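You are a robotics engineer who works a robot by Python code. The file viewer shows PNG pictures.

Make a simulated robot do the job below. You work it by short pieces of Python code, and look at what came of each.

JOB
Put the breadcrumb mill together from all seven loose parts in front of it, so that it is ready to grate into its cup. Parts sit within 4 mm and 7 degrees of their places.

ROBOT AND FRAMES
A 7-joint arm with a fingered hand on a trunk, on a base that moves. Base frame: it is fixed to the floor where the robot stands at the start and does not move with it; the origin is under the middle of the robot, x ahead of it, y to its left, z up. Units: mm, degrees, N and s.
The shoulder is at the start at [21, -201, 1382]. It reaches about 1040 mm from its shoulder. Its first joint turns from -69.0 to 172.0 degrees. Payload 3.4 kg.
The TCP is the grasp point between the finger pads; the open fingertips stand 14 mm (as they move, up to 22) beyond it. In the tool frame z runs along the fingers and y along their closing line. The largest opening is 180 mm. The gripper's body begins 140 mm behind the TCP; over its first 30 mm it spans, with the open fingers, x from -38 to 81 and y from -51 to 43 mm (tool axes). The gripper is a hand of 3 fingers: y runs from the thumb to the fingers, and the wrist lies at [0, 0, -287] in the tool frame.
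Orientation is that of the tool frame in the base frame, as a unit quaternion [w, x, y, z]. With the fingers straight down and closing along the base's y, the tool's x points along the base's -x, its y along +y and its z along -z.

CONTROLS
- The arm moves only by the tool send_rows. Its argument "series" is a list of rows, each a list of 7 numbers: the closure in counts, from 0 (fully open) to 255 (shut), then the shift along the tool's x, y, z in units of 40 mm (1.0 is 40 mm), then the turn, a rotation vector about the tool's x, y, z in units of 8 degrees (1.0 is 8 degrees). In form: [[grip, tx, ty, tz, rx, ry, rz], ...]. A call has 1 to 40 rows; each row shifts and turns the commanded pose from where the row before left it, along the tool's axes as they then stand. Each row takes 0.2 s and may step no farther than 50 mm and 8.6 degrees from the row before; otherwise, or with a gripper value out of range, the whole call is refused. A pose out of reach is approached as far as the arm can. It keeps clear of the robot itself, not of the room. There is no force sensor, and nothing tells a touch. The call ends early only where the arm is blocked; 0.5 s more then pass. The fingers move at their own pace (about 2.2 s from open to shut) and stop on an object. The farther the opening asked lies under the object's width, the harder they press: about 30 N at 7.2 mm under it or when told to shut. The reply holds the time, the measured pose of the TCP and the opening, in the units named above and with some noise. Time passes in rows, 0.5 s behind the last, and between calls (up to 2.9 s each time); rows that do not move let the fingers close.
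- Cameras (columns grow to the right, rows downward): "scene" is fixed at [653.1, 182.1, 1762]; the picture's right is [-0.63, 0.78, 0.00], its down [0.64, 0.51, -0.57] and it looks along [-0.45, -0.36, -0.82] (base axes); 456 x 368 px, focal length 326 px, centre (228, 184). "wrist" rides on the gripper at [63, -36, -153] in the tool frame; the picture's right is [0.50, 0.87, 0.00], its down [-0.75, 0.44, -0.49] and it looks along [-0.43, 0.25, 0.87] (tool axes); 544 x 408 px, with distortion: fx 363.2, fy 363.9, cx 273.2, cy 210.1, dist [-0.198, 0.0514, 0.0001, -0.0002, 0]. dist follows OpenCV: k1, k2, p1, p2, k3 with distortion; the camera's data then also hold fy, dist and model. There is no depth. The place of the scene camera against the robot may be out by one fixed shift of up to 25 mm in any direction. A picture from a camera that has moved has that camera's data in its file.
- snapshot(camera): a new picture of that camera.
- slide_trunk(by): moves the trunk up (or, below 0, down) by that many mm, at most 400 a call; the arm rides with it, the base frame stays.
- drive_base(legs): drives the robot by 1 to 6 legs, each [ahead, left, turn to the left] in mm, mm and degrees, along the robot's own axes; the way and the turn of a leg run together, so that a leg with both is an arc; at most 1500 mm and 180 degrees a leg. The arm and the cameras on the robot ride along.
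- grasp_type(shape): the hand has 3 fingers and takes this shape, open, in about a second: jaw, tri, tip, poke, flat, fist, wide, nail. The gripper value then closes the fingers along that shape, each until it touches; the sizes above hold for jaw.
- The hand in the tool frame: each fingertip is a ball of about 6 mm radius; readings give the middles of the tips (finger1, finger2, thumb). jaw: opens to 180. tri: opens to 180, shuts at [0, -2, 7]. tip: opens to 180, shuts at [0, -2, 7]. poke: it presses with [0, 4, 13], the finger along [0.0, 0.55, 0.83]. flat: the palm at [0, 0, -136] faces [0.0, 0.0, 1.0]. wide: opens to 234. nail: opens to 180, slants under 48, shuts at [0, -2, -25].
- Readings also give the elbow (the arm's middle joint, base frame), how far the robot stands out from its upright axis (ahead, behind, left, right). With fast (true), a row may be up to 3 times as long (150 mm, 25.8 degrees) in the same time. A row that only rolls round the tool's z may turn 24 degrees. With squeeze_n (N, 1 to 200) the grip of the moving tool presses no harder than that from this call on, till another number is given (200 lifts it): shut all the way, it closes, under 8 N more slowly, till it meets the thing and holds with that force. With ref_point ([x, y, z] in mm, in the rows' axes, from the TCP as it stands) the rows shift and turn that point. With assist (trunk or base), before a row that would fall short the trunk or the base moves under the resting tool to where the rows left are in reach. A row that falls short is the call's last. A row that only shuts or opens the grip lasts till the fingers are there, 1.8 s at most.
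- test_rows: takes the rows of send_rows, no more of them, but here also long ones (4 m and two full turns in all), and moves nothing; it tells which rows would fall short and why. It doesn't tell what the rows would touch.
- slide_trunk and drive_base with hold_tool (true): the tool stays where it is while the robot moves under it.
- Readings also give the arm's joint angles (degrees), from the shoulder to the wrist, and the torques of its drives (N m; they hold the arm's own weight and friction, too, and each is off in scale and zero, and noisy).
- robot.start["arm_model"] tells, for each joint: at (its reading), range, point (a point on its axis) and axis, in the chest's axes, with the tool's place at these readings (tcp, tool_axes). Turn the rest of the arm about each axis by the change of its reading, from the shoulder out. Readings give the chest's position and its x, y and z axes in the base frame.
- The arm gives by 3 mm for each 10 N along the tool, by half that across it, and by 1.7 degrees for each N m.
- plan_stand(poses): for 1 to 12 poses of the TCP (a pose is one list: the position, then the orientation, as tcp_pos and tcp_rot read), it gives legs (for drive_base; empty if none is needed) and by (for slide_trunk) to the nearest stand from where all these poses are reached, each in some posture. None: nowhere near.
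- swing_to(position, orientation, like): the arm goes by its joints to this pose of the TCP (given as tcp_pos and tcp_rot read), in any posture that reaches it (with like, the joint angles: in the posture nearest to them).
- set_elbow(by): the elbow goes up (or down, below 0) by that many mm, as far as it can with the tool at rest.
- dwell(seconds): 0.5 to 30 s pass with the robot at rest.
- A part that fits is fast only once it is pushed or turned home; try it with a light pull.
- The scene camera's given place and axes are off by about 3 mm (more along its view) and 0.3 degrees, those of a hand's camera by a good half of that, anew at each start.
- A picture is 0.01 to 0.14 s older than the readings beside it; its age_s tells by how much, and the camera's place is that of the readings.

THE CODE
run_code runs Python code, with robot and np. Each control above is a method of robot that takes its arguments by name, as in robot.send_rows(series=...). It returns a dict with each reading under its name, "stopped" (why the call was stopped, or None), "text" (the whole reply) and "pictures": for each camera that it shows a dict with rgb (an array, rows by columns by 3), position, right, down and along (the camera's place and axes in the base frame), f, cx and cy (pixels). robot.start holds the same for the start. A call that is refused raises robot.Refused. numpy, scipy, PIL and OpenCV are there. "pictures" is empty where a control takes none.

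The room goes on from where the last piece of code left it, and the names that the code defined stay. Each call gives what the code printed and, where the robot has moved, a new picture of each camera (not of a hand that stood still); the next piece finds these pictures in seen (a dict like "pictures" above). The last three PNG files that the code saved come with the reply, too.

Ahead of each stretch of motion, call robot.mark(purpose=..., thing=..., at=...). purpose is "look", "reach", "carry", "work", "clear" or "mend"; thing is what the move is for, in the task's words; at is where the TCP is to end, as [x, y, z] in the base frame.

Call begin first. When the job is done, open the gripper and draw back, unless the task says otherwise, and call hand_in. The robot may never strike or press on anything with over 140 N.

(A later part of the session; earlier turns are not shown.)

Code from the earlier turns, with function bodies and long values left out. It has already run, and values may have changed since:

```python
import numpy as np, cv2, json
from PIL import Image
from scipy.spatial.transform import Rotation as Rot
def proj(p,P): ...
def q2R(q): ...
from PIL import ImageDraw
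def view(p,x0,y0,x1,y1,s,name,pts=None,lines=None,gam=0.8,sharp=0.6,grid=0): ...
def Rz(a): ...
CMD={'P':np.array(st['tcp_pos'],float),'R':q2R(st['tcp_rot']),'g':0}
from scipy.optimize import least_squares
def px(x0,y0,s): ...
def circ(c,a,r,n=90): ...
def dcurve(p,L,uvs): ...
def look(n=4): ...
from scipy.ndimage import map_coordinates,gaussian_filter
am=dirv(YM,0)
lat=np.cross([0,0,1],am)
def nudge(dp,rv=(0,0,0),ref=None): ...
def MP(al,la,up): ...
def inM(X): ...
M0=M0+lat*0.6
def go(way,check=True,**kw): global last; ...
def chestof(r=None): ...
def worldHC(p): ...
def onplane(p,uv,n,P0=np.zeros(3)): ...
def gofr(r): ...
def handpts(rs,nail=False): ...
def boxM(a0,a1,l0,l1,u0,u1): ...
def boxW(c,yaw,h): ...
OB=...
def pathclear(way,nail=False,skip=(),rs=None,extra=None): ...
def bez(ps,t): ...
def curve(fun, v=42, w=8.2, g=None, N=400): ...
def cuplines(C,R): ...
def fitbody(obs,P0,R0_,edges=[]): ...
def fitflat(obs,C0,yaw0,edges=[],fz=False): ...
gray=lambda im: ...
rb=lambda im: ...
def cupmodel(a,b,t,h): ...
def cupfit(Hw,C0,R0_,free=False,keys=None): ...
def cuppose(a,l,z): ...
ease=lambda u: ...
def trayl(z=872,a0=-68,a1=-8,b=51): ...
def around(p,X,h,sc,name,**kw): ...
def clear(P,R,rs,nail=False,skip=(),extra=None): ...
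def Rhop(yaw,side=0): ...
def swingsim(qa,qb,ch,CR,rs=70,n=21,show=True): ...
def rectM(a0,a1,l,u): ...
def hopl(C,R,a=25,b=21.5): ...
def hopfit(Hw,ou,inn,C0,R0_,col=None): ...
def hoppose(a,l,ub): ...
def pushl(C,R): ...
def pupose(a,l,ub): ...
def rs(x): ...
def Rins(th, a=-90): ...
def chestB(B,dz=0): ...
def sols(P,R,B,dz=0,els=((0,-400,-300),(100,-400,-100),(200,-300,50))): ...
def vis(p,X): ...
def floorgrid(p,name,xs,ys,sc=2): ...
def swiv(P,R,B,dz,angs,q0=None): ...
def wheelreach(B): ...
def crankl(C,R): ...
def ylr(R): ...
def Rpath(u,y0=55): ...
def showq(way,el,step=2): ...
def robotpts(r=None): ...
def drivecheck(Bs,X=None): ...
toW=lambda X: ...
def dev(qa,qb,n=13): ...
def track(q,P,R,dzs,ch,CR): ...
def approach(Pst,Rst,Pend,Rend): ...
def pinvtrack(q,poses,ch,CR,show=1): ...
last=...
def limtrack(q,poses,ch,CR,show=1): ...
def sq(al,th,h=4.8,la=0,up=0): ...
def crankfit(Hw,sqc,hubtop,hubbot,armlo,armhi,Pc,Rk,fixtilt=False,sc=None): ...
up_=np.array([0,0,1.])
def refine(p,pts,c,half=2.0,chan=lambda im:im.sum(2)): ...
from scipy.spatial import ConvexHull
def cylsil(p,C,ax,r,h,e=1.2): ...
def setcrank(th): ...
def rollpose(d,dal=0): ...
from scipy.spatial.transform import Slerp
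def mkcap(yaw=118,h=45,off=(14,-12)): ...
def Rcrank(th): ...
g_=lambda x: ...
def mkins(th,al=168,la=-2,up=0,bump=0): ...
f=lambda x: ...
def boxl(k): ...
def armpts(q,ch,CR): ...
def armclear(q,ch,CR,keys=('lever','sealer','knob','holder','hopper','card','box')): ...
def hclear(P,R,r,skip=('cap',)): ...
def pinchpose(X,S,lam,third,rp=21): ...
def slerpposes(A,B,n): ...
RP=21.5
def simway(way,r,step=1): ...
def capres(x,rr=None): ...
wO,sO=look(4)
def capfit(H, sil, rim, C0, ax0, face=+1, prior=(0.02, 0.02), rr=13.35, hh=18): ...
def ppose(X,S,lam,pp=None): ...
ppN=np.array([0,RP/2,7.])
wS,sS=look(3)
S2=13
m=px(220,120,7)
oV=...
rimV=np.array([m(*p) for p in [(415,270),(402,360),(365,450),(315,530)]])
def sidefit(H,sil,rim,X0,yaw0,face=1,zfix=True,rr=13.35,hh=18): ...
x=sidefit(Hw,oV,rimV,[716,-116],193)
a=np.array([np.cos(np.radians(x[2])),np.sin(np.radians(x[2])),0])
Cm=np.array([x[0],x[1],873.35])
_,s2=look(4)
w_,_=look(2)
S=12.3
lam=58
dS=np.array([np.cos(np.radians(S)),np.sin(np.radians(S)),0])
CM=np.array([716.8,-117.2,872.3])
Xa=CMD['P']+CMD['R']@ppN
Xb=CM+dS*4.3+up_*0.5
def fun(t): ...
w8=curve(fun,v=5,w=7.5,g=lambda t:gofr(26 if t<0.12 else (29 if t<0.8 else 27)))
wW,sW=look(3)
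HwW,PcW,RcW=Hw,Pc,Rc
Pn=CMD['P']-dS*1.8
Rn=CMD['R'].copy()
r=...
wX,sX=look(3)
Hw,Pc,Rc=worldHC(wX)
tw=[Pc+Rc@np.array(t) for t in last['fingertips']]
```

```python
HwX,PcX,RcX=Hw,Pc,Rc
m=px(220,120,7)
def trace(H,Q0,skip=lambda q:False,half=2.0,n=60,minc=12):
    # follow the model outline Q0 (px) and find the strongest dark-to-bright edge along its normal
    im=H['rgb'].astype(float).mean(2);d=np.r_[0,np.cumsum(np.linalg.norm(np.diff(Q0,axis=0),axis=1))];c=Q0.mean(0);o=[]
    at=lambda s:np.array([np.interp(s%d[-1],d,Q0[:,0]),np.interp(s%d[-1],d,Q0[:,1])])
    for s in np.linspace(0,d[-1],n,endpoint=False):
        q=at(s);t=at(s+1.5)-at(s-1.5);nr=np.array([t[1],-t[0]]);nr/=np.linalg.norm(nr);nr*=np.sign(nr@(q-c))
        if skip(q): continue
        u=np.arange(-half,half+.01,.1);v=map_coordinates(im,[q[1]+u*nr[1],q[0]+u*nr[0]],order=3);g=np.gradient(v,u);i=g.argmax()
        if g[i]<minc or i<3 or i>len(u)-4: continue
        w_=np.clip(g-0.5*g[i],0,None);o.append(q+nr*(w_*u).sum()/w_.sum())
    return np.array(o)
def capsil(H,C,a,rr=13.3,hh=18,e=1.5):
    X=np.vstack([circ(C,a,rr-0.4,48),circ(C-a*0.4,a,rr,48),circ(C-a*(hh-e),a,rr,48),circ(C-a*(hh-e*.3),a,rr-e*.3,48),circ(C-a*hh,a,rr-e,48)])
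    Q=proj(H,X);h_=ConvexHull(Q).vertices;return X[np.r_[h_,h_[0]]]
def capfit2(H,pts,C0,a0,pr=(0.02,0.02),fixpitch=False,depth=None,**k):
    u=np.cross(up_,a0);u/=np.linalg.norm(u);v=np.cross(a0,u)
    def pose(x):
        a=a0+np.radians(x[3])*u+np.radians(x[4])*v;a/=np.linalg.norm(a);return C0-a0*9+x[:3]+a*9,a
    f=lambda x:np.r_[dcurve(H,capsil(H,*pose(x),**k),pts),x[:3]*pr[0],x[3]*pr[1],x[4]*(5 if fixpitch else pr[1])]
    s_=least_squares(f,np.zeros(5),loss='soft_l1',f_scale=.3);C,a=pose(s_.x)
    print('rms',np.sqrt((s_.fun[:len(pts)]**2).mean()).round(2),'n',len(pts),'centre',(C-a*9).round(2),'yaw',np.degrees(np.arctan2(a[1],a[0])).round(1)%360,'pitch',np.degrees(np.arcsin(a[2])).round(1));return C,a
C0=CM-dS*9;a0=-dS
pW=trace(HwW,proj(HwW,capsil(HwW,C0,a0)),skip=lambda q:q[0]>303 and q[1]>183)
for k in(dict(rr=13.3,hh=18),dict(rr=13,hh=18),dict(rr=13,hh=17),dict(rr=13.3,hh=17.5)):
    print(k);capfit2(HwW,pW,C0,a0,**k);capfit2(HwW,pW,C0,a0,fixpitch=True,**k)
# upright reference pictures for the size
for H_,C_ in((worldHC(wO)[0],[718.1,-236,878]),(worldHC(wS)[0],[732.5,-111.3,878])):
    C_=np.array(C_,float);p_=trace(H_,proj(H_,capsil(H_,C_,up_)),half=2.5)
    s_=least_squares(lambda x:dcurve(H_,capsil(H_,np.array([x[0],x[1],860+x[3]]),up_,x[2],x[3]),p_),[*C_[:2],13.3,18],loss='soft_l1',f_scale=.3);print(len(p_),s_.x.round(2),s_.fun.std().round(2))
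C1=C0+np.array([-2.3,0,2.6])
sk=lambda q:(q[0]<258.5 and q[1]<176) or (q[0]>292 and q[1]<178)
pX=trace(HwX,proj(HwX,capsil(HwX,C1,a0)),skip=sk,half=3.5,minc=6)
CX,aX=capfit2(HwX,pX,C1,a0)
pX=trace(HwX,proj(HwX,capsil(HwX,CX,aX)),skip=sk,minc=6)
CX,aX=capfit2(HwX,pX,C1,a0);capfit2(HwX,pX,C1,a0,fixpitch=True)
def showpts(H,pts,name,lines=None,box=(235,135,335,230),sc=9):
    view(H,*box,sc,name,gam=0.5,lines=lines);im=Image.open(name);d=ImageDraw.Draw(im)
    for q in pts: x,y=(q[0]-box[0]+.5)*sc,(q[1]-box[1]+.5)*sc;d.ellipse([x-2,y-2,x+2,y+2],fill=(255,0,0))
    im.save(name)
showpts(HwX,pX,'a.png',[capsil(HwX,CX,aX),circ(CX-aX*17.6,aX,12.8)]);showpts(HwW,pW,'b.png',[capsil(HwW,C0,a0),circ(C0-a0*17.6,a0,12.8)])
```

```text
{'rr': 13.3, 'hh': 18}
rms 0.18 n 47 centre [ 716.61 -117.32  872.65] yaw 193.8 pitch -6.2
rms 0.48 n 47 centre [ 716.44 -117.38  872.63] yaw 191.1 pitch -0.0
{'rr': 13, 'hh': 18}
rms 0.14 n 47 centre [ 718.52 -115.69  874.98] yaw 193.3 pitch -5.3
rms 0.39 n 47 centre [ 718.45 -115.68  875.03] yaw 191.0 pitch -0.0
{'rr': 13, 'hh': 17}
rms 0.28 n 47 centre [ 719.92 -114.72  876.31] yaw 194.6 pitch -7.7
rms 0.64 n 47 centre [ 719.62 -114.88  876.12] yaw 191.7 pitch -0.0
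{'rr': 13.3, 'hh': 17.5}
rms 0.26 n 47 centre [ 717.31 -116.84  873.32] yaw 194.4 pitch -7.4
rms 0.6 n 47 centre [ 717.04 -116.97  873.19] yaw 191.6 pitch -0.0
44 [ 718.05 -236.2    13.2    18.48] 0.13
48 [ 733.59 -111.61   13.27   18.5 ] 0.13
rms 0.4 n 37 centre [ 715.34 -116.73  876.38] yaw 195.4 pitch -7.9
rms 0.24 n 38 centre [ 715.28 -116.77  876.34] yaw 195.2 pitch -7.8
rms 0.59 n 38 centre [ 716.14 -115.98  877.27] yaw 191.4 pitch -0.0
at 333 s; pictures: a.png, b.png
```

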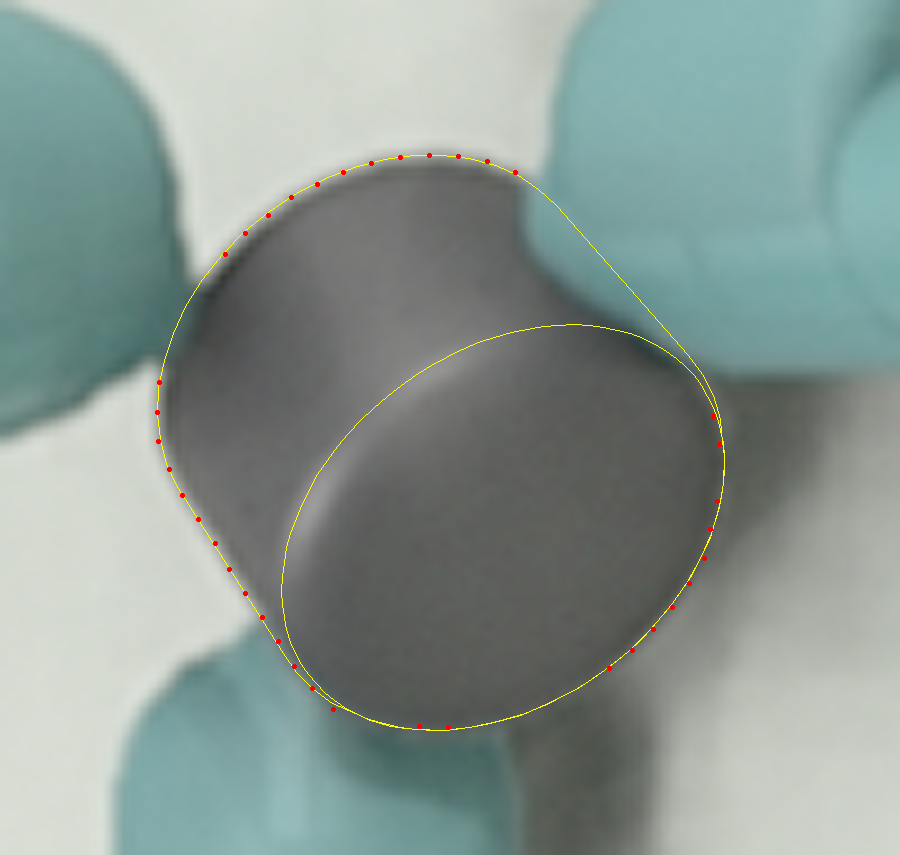

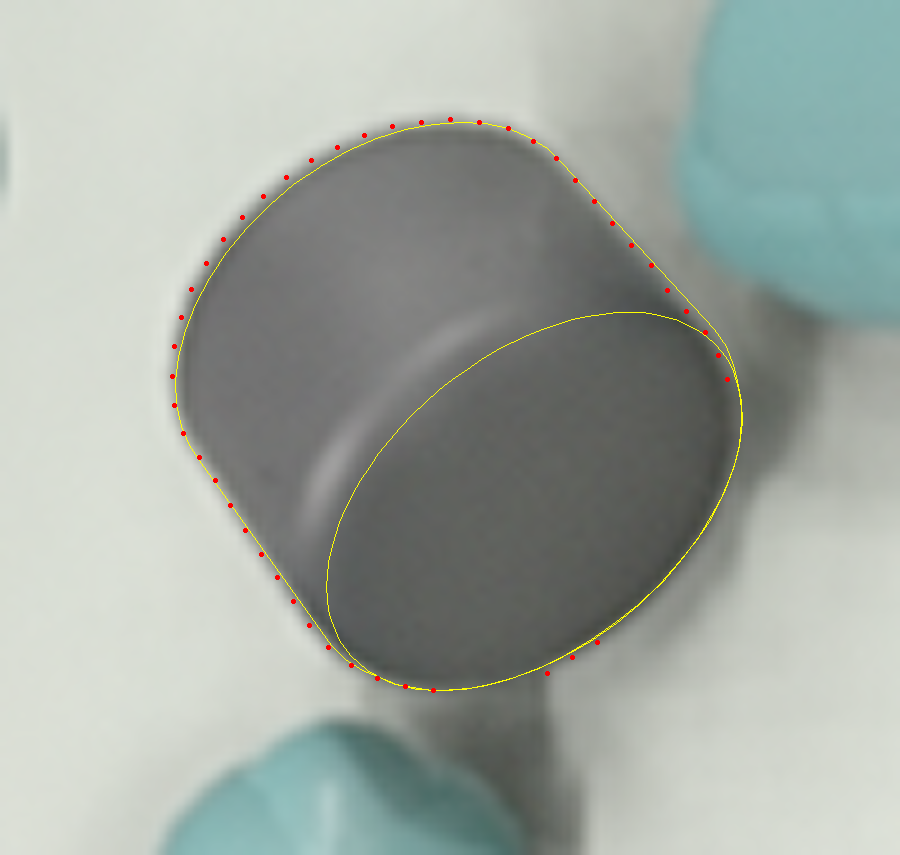

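```python
K=dict(rr=13.22,hh=18.5)
capfit2(HwW,pW,C0,a0,**K)
CX,aX=capfit2(HwX,pX,C1,a0,**K)
capCT,capAT=RcX.T@(CX-PcX),RcX.T@aX;print('mouth in tool',capCT,capAT)
tp=np.array(last['fingertips']);ppT=(tp[0]+tp[1])/2;d=capCT-ppT;print('pinch behind mouth',d@capAT,'off axis',d-capAT*(d@capAT))
d=tp[2]-capCT;print('thumb ahead of mouth',d@capAT,'radial',np.linalg.norm(np.cross(d,capAT)))
def cappose(X,roll):
    # mouth at X, hole towards -am; roll 0: the thumb on top
    u=np.array([0,-1.,0]);u-=capAT*(u@capAT);u/=np.linalg.norm(u);Tt=np.c_[capAT,u,np.cross(capAT,u)]
    uw=Rot.from_rotvec(np.radians(roll)*am).as_matrix()@up_;Tw=np.c_[-am,uw,np.cross(-am,uw)]
    R=Tw@Tt.T;return np.array(X,float)-R@capCT,R
ch,CR=chestof()
for roll in(0,-30,-50,-70,-90):
    A=(CMD['P'],CMD['R']);B=cappose(MP(160,-2,-2),roll);C_=cappose(MP(104,-2,-2),roll)
    q=limtrack(np.array(last['joint angles']),slerpposes(A,B,10),ch,CR,show=0);q2=limtrack(q,slerpposes(B,C_,4),ch,CR,show=0)
    print(roll,round(np.degrees(np.linalg.norm(Rot.from_matrix(A[1].T@B[1]).as_rotvec()))),np.round(ylr(B[1])),q.round(),q2.round(),hclear(*C_,18),armclear(q2,ch,CR))
```

```text
rms 0.14 n 47 centre [ 716.43 -117.36  872.63] yaw 192.9 pitch -4.8
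rms 0.24 n 38 centre [ 714.85 -117.08  876.07] yaw 194.3 pitch -6.6
mouth in tool [-0.92  3.17 17.09] [-0.04 -0.43  0.9 ]
pinch behind mouth 11.483365923744541 off axis [-1.59  0.1  -0.02]
thumb ahead of mouth -1.0649536152489452 radial 22.18086891968098
0 19 [174.  65.  91.] [  85.   81. -113.  102.  149.    5.  115.] [  88.   73. -115.   95.  152.    5.  116.] [('shaft', 1), ('khub', 4), ('barrel', 11)] [('lever', 121), ('holder', 200)]
-30 35 [-173.   67.   58.] [ 11.  72. -23.  90. 131. -27. 146.] [ 25.  65. -31.  85. 120. -28. 154.] [('shaft', 0), ('khub', 0), ('barrel', 11)] [('lever', 175), ('card', 185)]
-50 53 [-165.   72.   38.] [ 15.  65. -19.  76. 139. -43. 150.] [ 27.  59. -25.  70. 131. -45. 155.] [('khub', -2), ('shaft', 0), ('barrel', 11)] [('card', 136), ('holder', 175)]
-70 72 [-160.   79.   18.] [ 21.  59. -18.  62. 145. -58. 158.] [ 32.  53. -22.  54. 138. -59. 160.] [('shaft', -1), ('khub', 2), ('barrel', 11)] [('card', 93), ('holder', 151)]
-90 91 [-158.   88.    0.] [ 27.  53. -18.  47. 148. -70. 167.] [ 39.  45. -20.  34. 140. -74. 167.] [('shaft', 0), ('khub', 2), ('karm', 10)] [('card', 63), ('holder', 121)]
at 333 s; pictures: none, as the robot has not moved
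```

```python
ROLL=-40
Bp=cappose(MP(142,-2,-2),ROLL)
robot.mark(purpose='carry',thing='black cap',at=[round(float(x)) for x in cappose(MP(105,-2,-2),ROLL)[0]])
Pa,Ra=CMD['P'].copy(),CMD['R'].copy()
r=go([dict(P=Pa+[-2,1,6],R=Ra,n=1),dict(P=Pa+[-14,5,14],R=Ra,n=2)])
_=look(1);wY,sY=look(3)
Hw,Pc,Rc=worldHC(wY)
Cc,ac=Pc+Rc@capCT,Rc@capAT
pY=trace(Hw,proj(Hw,capsil(Hw,Cc,ac,**K)),skip=lambda q:sk(q) or (q[1]>203 and q[0]<293),minc=6)
CY,aY=capfit2(Hw,pY,Cc,ac,**K);print(Rc.T@(CY-Pc),Rc.T@aY)
showpts(Hw,pY,'a.png',[capsil(Hw,Cc,ac,**K),circ(Cc-ac*18.1,ac,12.7)])
```

```text
t 334.3 stopped None | tcp [ 706.8 -112.2  899.1] err [ 1.32 -0.58 -0.53] roterr [-0.48 -0.11  0.04] w 27.6
 tips [[18.8, 8.0, 7.3], [-16.6, 8.0, 6.2], [-0.9, -16.4, 6.6]] 
 q [-5.3, 69.7, -15.5, 91.7, 125.4, -28.7, 109.7] tau [8.22, 20.01, 9.71, 3.18, -0.24, 0.3, 0.13] elbow [1224.2, -216.8, 1236.7] base [1036.1, -747.1, 156.2] chest [1035.6, -735.1, 1381.7]
rms 0.09 n 37 centre [ 702.9  -112.18  888.29] yaw 193.0 pitch -5.1
[-0.69  2.88 16.62] [-0.02 -0.46  0.89]
at 334 s; pictures: scene, wrist, a.png
```

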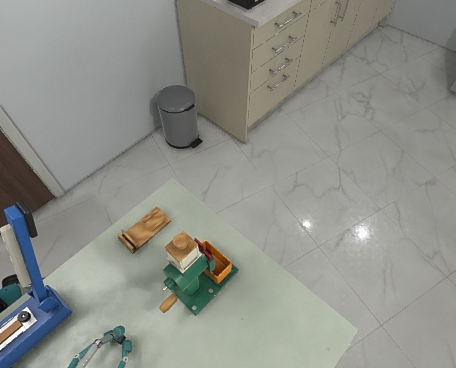

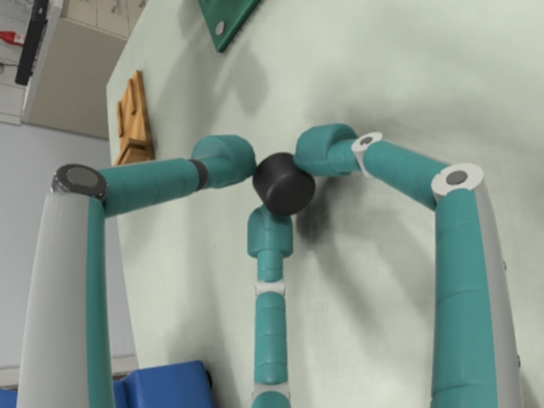

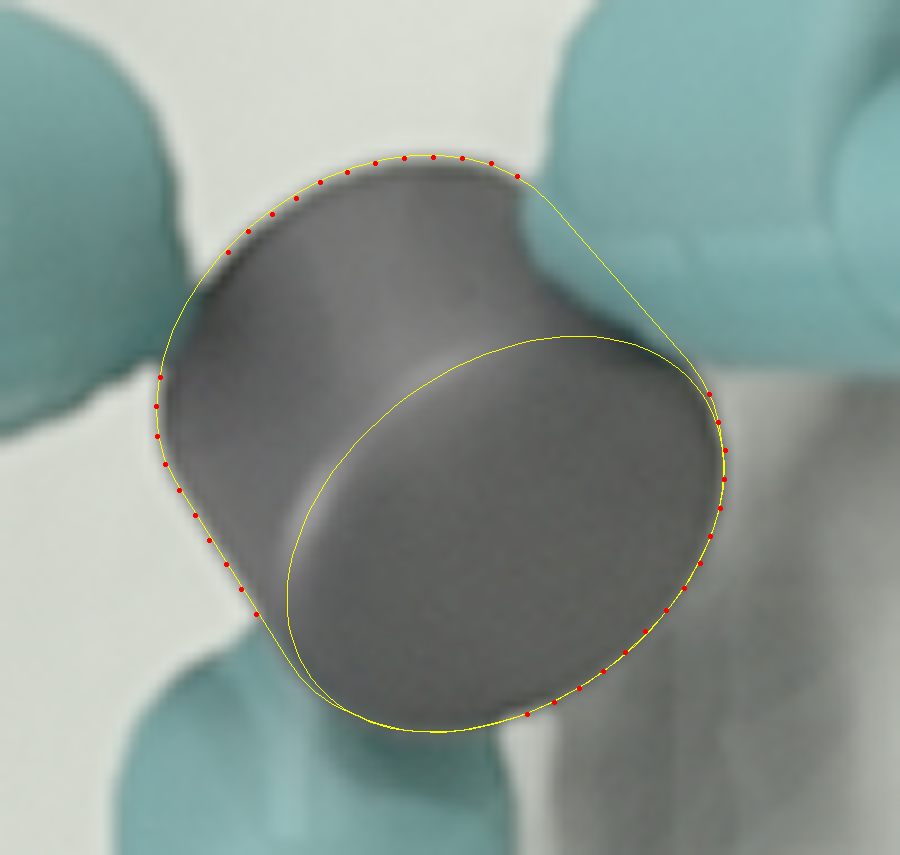

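```python
capCT,capAT=Rc.T@(CY-Pc),Rc.T@aY
Bp=cappose(MP(139,-2,-2),ROLL)
Pa,Ra=CMD['P'].copy(),CMD['R'].copy();sl=Slerp([0,1],Rot.from_matrix([Ra,Bp[1]]))
ctrl=[Pa,Pa+[-35,12,35],Bp[0]+am*45-up_*8,Bp[0]]
def fun(t):
    b=(1-t)**3*ctrl[0]+3*(1-t)**2*t*ctrl[1]+3*(1-t)*t*t*ctrl[2]+t**3*ctrl[3]
    return b,sl(np.clip(t/0.9,0,1)).as_matrix()
w9=curve(fun,v=19,w=6);print(len(w9));OB.pop('cap',None);simway(w9,18,2)
r=go(w9)
_=look(1);wZ,sZ=look(4)
Hw,Pc,Rc=worldHC(wZ)
Cc,ac=Pc+Rc@capCT,Rc@capAT;print('mouth',inM(Cc),inM(M0+ac),'by reading',inM(np.array(r['tcp_pos'])+q2R(r['tcp_rot'])@capCT))
view(Hw,210,85,340,225,7,'a.png',gam=0.55)
view(Hw,210,85,340,225,7,'b.png',gam=0.55,lines=[capsil(Hw,Cc,ac,**K),circ(MP(103,-2,-2.5),am,14),circ(MP(117,-2,-2),am,3.3),circ(MP(86,-1.3,-1.5),am,34)])
around(sZ,MP(125,0,0),28,16,'c.png')
```

```text
9
0 [ 694. -107.  913.] [ -2.  68. -16.  89. 127. -32. 113.] [1215. -216. 1231.] [('table', 31), ('holder', 55), ('khandle', 78)] [('holder', 119), ('card', 158)]
2 [675. -96. 942.] [  3.  68. -17.  86. 129. -35. 122.] [1203. -211. 1233.] [('table', 58), ('khandle', 59), ('holder', 83)] [('holder', 139), ('card', 154)]
4 [657. -85. 972.] [  8.  68. -18.  84. 131. -38. 131.] [1192. -207. 1235.] [('khandle', 53), ('shaft', 66), ('table', 78)] [('card', 151), ('holder', 160)]
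6 [635. -74. 999.] [ 13.  67. -20.  81. 133. -40. 141.] [1178. -203. 1234.] [('shaft', 43), ('khandle', 50), ('khub', 57)] [('card', 149), ('holder', 178)]
8 [ 606.  -67. 1016.] [ 20.  65. -23.  79. 131. -40. 150.] [1155. -202. 1228.] [('shaft', 16), ('khub', 28), ('karm', 38)] [('card', 150), ('holder', 186)]
t 337.5 stopped None | tcp [ 606.8  -69.3 1014.2] err [ 1.22 -1.8  -1.58] roterr [-0.17 -0.01  0.09] w 27.6
 tips [[18.8, 8.0, 7.3], [-16.6, 8.0, 6.2], [-0.9, -16.4, 6.6]] 
 q [18.4, 65.7, -22.4, 80.8, 130.6, -38.9, 150.8] tau [11.94, 18.07, 10.83, 3.36, 0.13, 0.22, 0.01] elbow [1159.4, -202.6, 1229.5] base [1036.0, -747.1, 156.2] chest [1032.4, -734.9, 1380.9]
mouth [[138.46  -3.24  -2.08]] [[-1.  0. -0.]] by reading [[140.34  -3.77  -3.57]]
c.png origin 131 265 scale 16
at 337 s; pictures: scene, wrist, a.png, b.png, c.png
```

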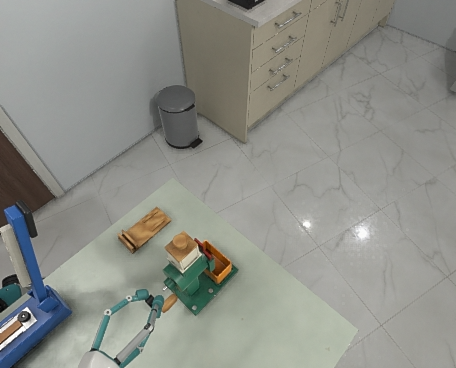

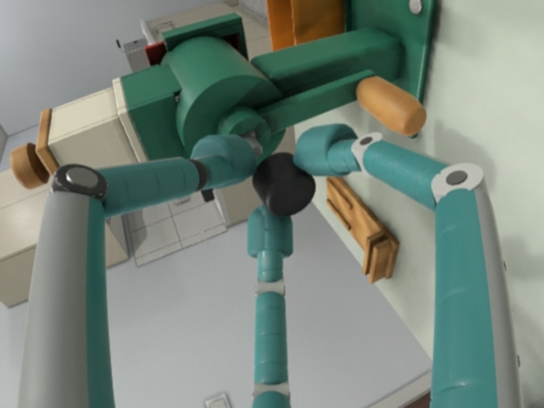

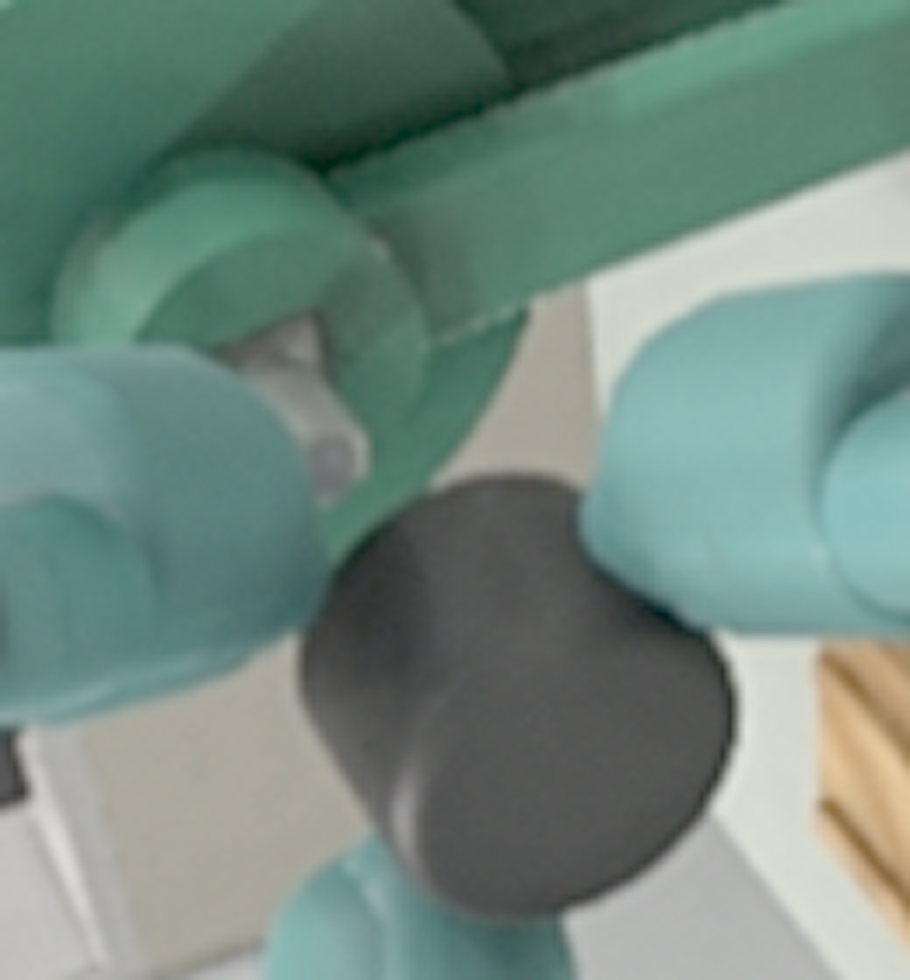

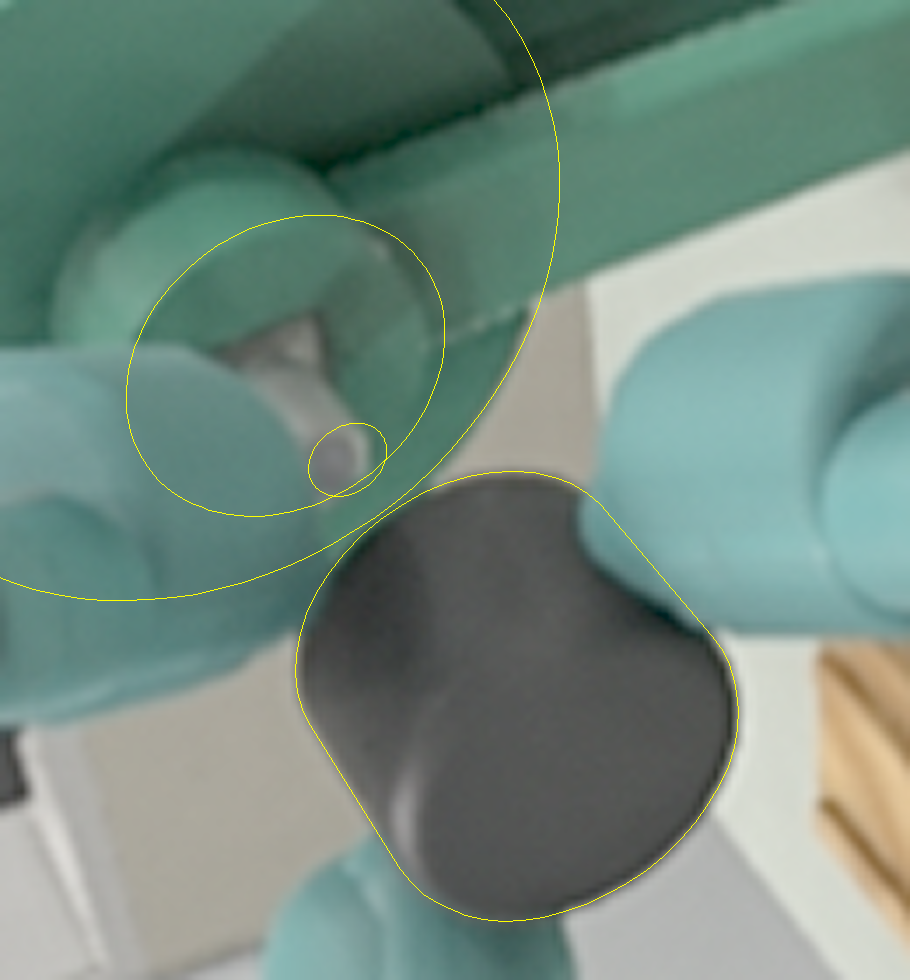

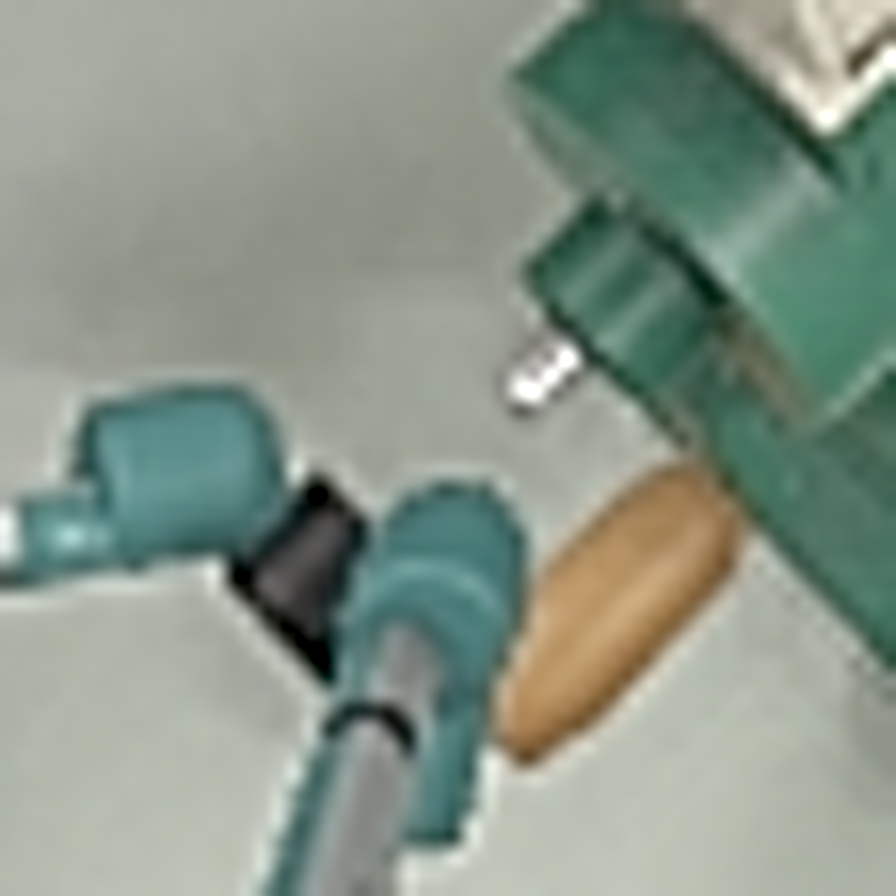

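```python
HwZ,PcZ,RcZ=Hw,Pc,Rc
_,sZ=look(10)
m=px(210,85,7)
print('cam',inM(Hw['position']))
for al in(114,115,116,117,118,119): print(al,inM(onplane(Hw,m(329,462),am,MP(al,0,0)))[0].round(2))
hubr=np.array([m(*p) for p in [(135,338),(170,285),(230,245),(300,228),(370,240),(410,285),(428,345),(415,400)]])
for al in(101,103,105):
    s_=least_squares(lambda x:dcurve(Hw,circ(MP(al,x[0],x[1]),am,14),hubr),[0,0]);print('hub',al,s_.x.round(2),s_.fun.round(1))
def cyl2(H,A,B,r):
    a=(B-A)/np.linalg.norm(B-A);X=np.vstack([circ(A,a,r,48),circ(B,a,r,48)]);Q=proj(H,X);h_=ConvexHull(Q).vertices;return X[np.r_[h_,h_[0]]]
Cc,ac=Pc+Rc@capCT,Rc@capAT
L=[capsil(sZ,Cc,ac,**K),cyl2(sZ,MP(103,-2,-1),MP(117,-2,-1),4),cyl2(sZ,MP(88.5,-2,-1.5),MP(103,-2,-1.5),14),circ(MP(86,-1.3,-0.5),am,34)]
around(sZ,MP(125,0,0),20,24,'c.png',lines=L,sharp=0)
around(sZ,MP(125,0,0),20,24,'b.png',sharp=0)
view(Hw,235,120,275,165,22,'a.png',gam=0.7)
```

```text
cam [[271.57 116.14  44.61]]
114 [114.    -3.84  -1.34]
115 [115.    -3.08  -1.04]
116 [116.    -2.32  -0.75]
117 [117.    -1.56  -0.46]
118 [118.    -0.79  -0.17]
119 [119.    -0.03   0.12]
hub 101 [-3.92 -1.68] [ 0.5  0.   0.1 -0.  -0.5  0.4  0.1  0.4]
hub 103 [-2.69 -1.02] [ 0.8  0.1  0.1 -0.1 -0.6  0.4  0.3  0.6]
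hub 105 [-1.46 -0.37] [ 1.   0.2  0.1 -0.1 -0.6  0.4  0.4  0.9]
c.png origin 139 273 scale 24
b.png origin 139 273 scale 24
at 337 s; pictures: c.png, b.png, a.png
```

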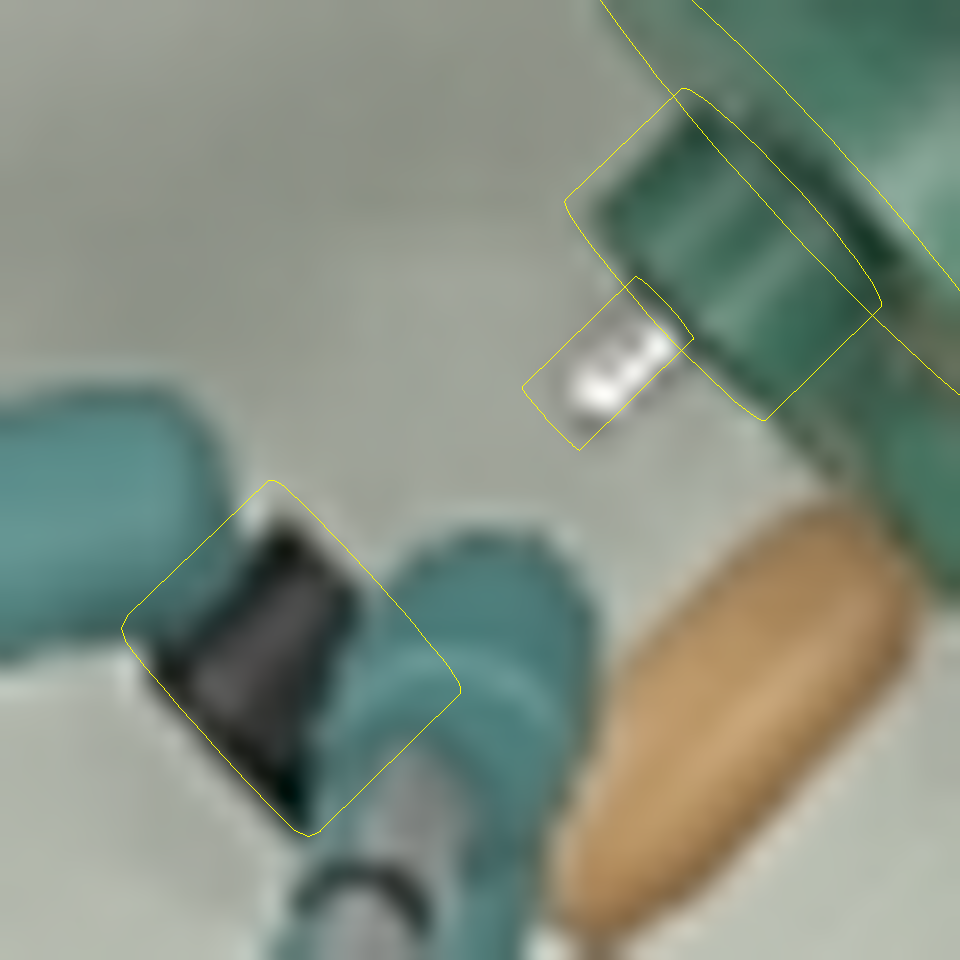

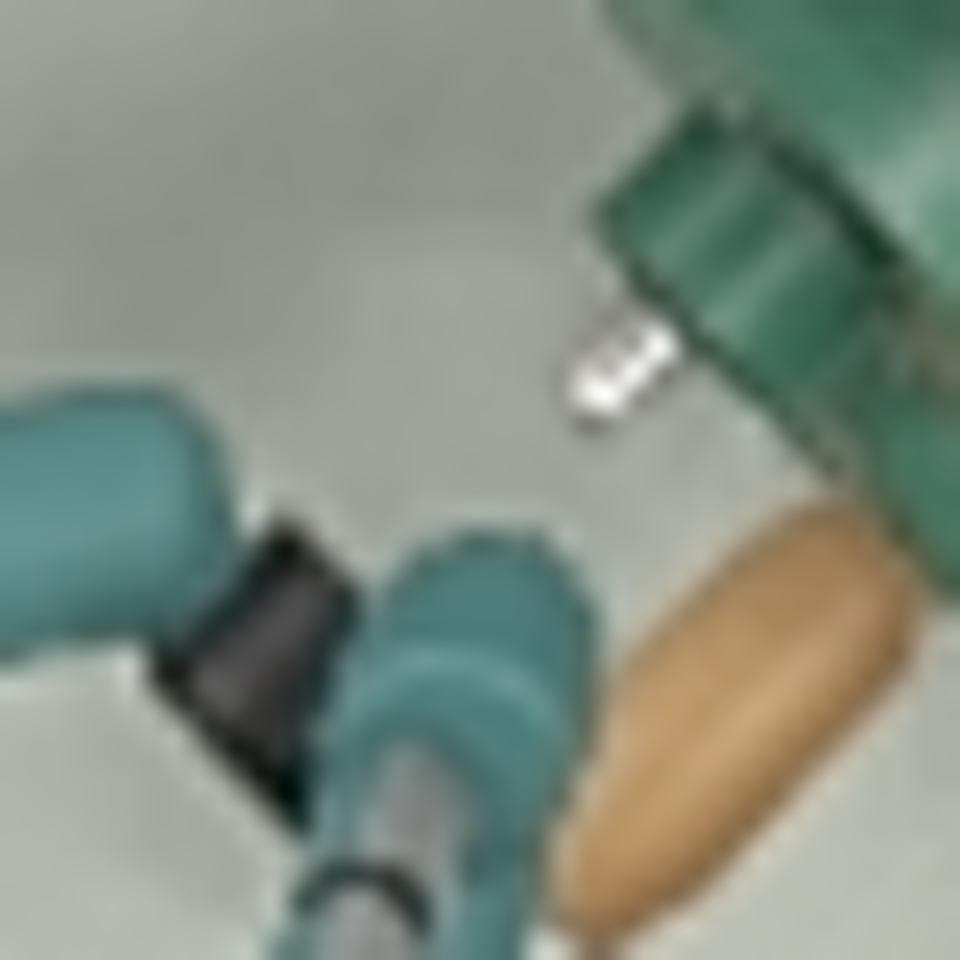

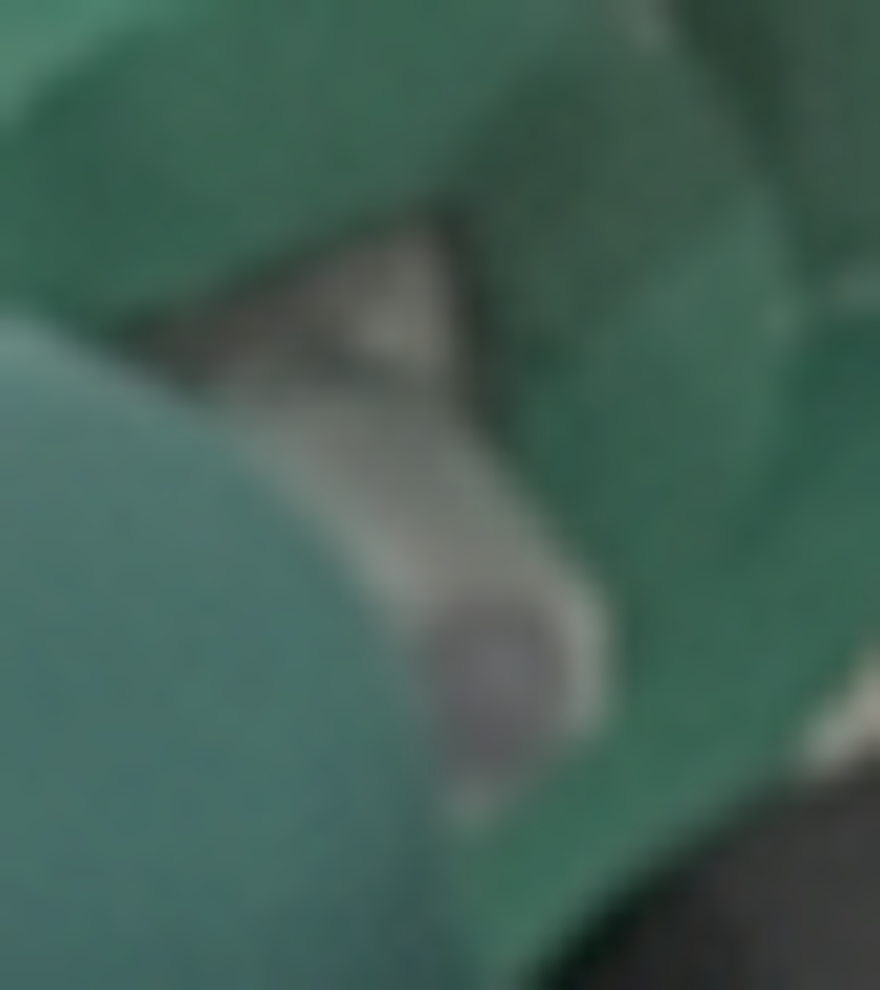

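```python
a1=nudge(-am*11+up_*0.7-lat*0.2);a1['n']=1
a2=nudge(-am*21+up_*0.7-lat*0.2);a2['n']=2
r=go([a1,a2])
def capcheck(n=6):
    global Hw,Pc,Rc,Cc,ac,wN_,sN_
    _=look(1);wN_,sN_=look(n);Hw,Pc,Rc=worldHC(wN_)
    Cc,ac=Pc+Rc@capCT,Rc@capAT;print('mouth',inM(Cc),inM(M0+ac),'by reading',inM(np.array(last['tcp_pos'])+q2R(last['tcp_rot'])@capCT),'cmd',inM(CMD['P']+CMD['R']@capCT))
    view(Hw,210,85,340,225,7,'a.png',gam=0.55)
    view(Hw,210,85,340,225,7,'b.png',gam=0.55,lines=[capsil(Hw,Cc,ac,**K),circ(MP(101.5,-3.6,-1.5),am,14),circ(MP(114.5,-3.4,-1.2),am,3.3),circ(Cc,ac,3.3),circ(MP(84.5,-2.9,-0.5),am,34)])
    around(sN_,MP(115,0,0),20,24,'c.png',sharp=0,lines=[capsil(sN_,Cc,ac,**K),cyl2(sN_,MP(101.5,-3.4,-1.2),MP(114.5,-3.4,-1.2),4),cyl2(sN_,MP(87,-3.6,-1.5),MP(101.5,-3.6,-1.5),14)])
capcheck()
```

```text
t 338.5 stopped None | tcp [ 585.1  -67.  1016. ] err [ 0.49 -0.65 -0.48] roterr [-0.23  0.    0.01] w 27.6
 tips [[18.8, 8.0, 7.3], [-16.6, 8.0, 6.2], [-0.9, -16.4, 6.6]] 
 q [22.8, 63.3, -24.8, 78.9, 127.2, -39.5, 153.1] tau [13.43, 17.29, 9.69, 3.45, -0.11, 0.41, 0.13] elbow [1144.2, -204.1, 1223.5] base [1036.1, -747.1, 156.2] chest [1032.1, -734.9, 1380.9]
mouth [[117.98  -3.84  -1.1 ]] [[-1.  0. -0.]] by reading [[118.53  -2.85  -1.76]] cmd [[118.   -2.2  -1.3]]
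c.png origin 142 269 scale 24
at 339 s; pictures: scene, wrist, a.png, b.png, c.png
```

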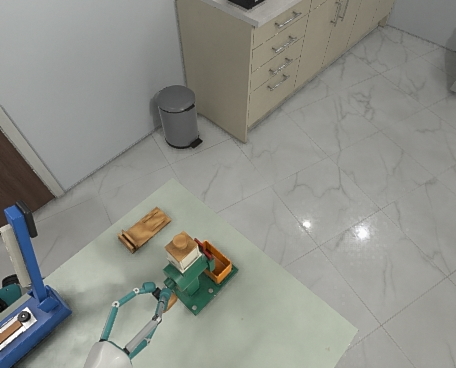

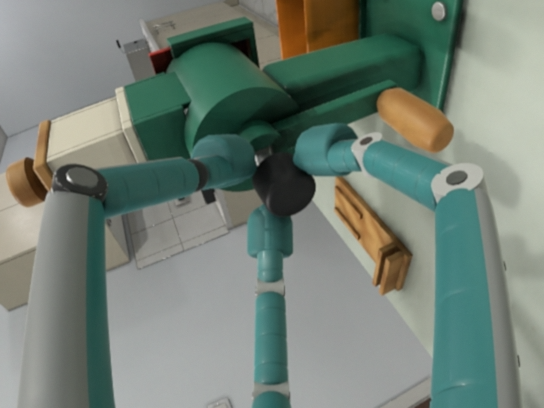

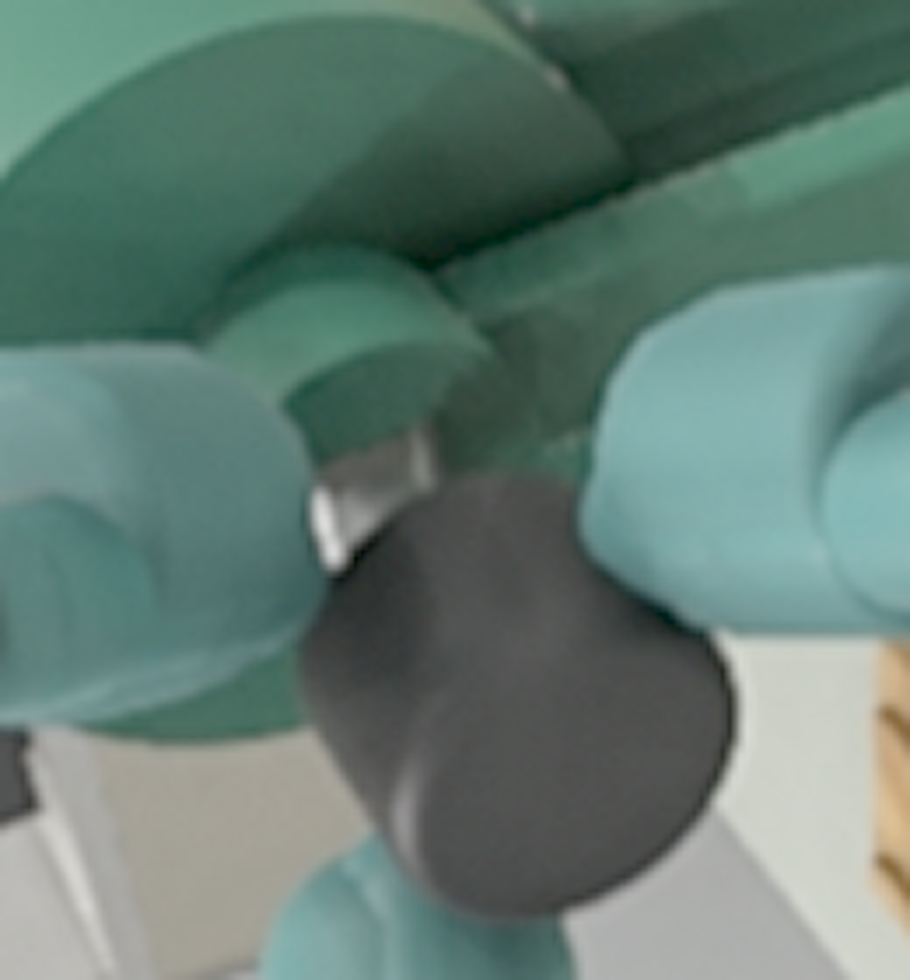

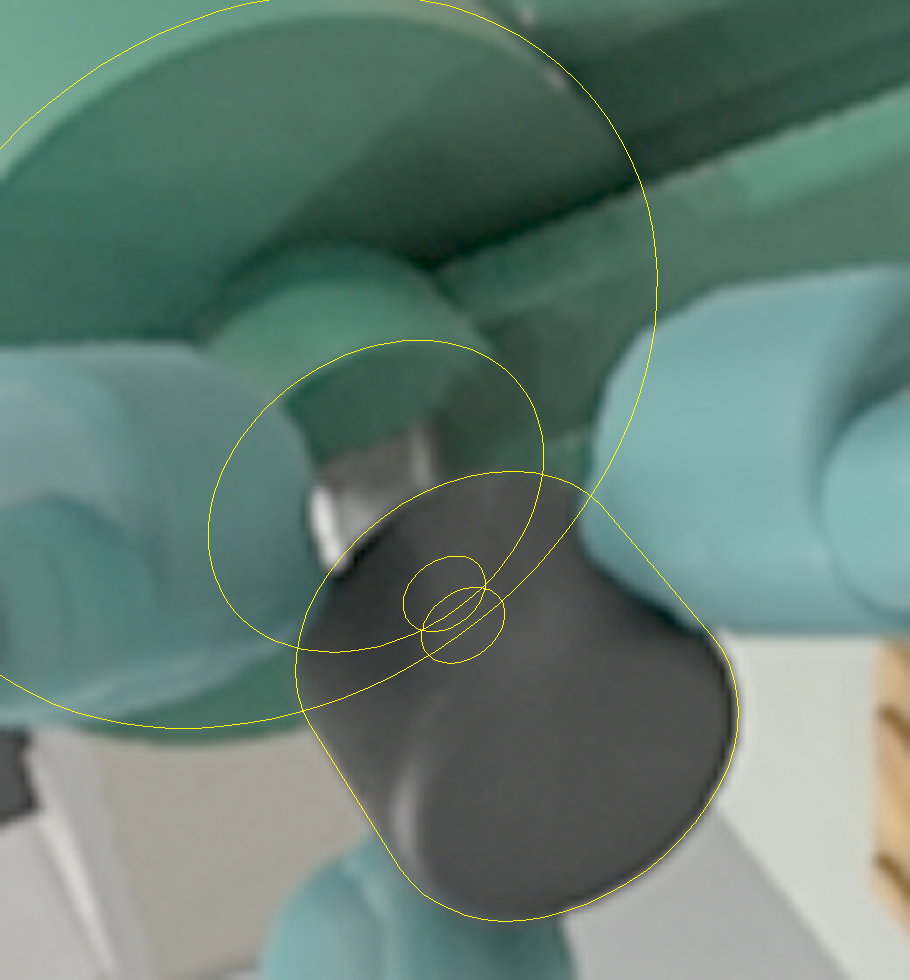

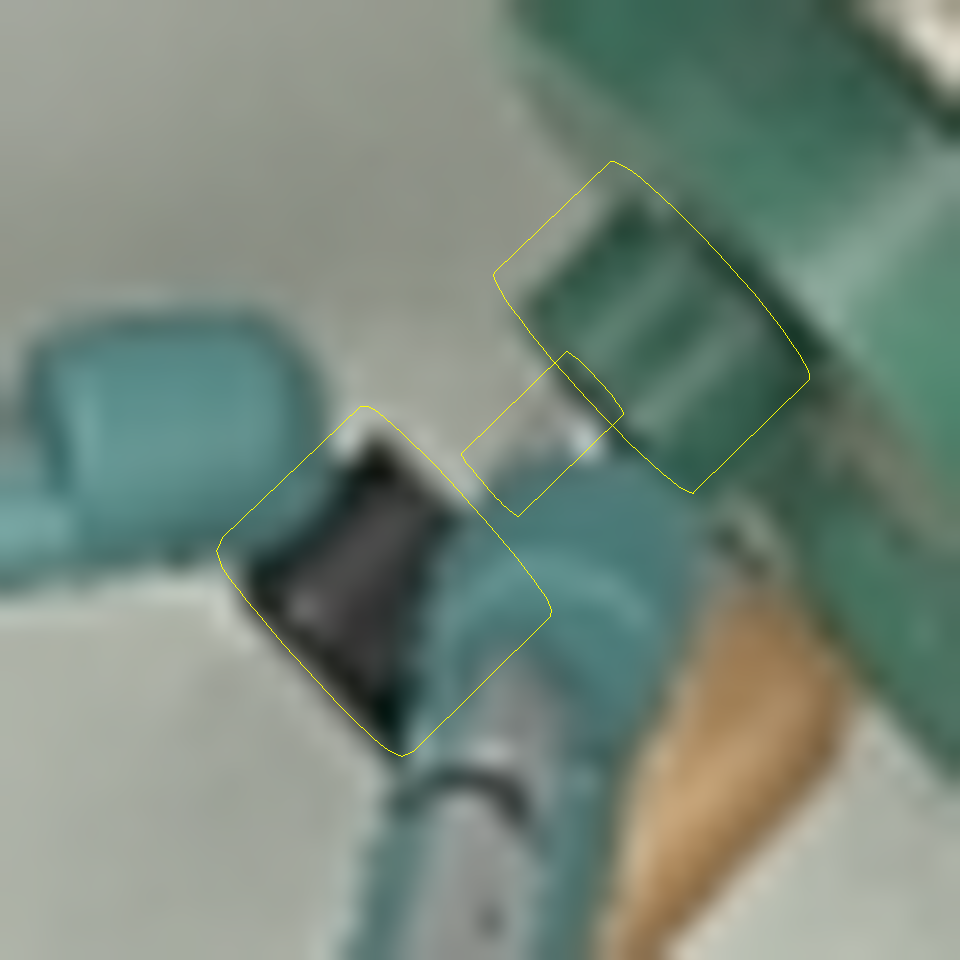

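```python
a1=nudge(-am*2.5+lat*0.5);a1['n']=1
a2=nudge(-am*8+lat*0.5);a2['n']=3
r=go([a1,a2])
capcheck()
```

```text
t 339.7 stopped None | tcp [ 576.3  -66.6 1016. ] err [-0.36 -1.27 -0.48] roterr [-0.17 -0.01  0.09] w 27.4
 tips [[18.8, 8.0, 7.3], [-16.6, 8.0, 6.2], [-0.9, -16.4, 6.6]] 
 q [24.5, 62.2, -25.5, 77.7, 126.0, -40.0, 153.6] tau [13.9, 16.51, 10.03, 3.46, -0.11, 0.39, 0.11] elbow [1133.5, -204.1, 1221.0] base [1036.1, -747.1, 156.2] chest [1032.0, -735.0, 1380.9]
mouth [[109.78  -2.49  -1.23]] [[-1. -0. -0.]] by reading [[109.73  -3.03  -1.77]] cmd [[110.   -1.7  -1.3]]
c.png origin 142 269 scale 24
at 340 s; pictures: scene, wrist, a.png, b.png, c.png
```

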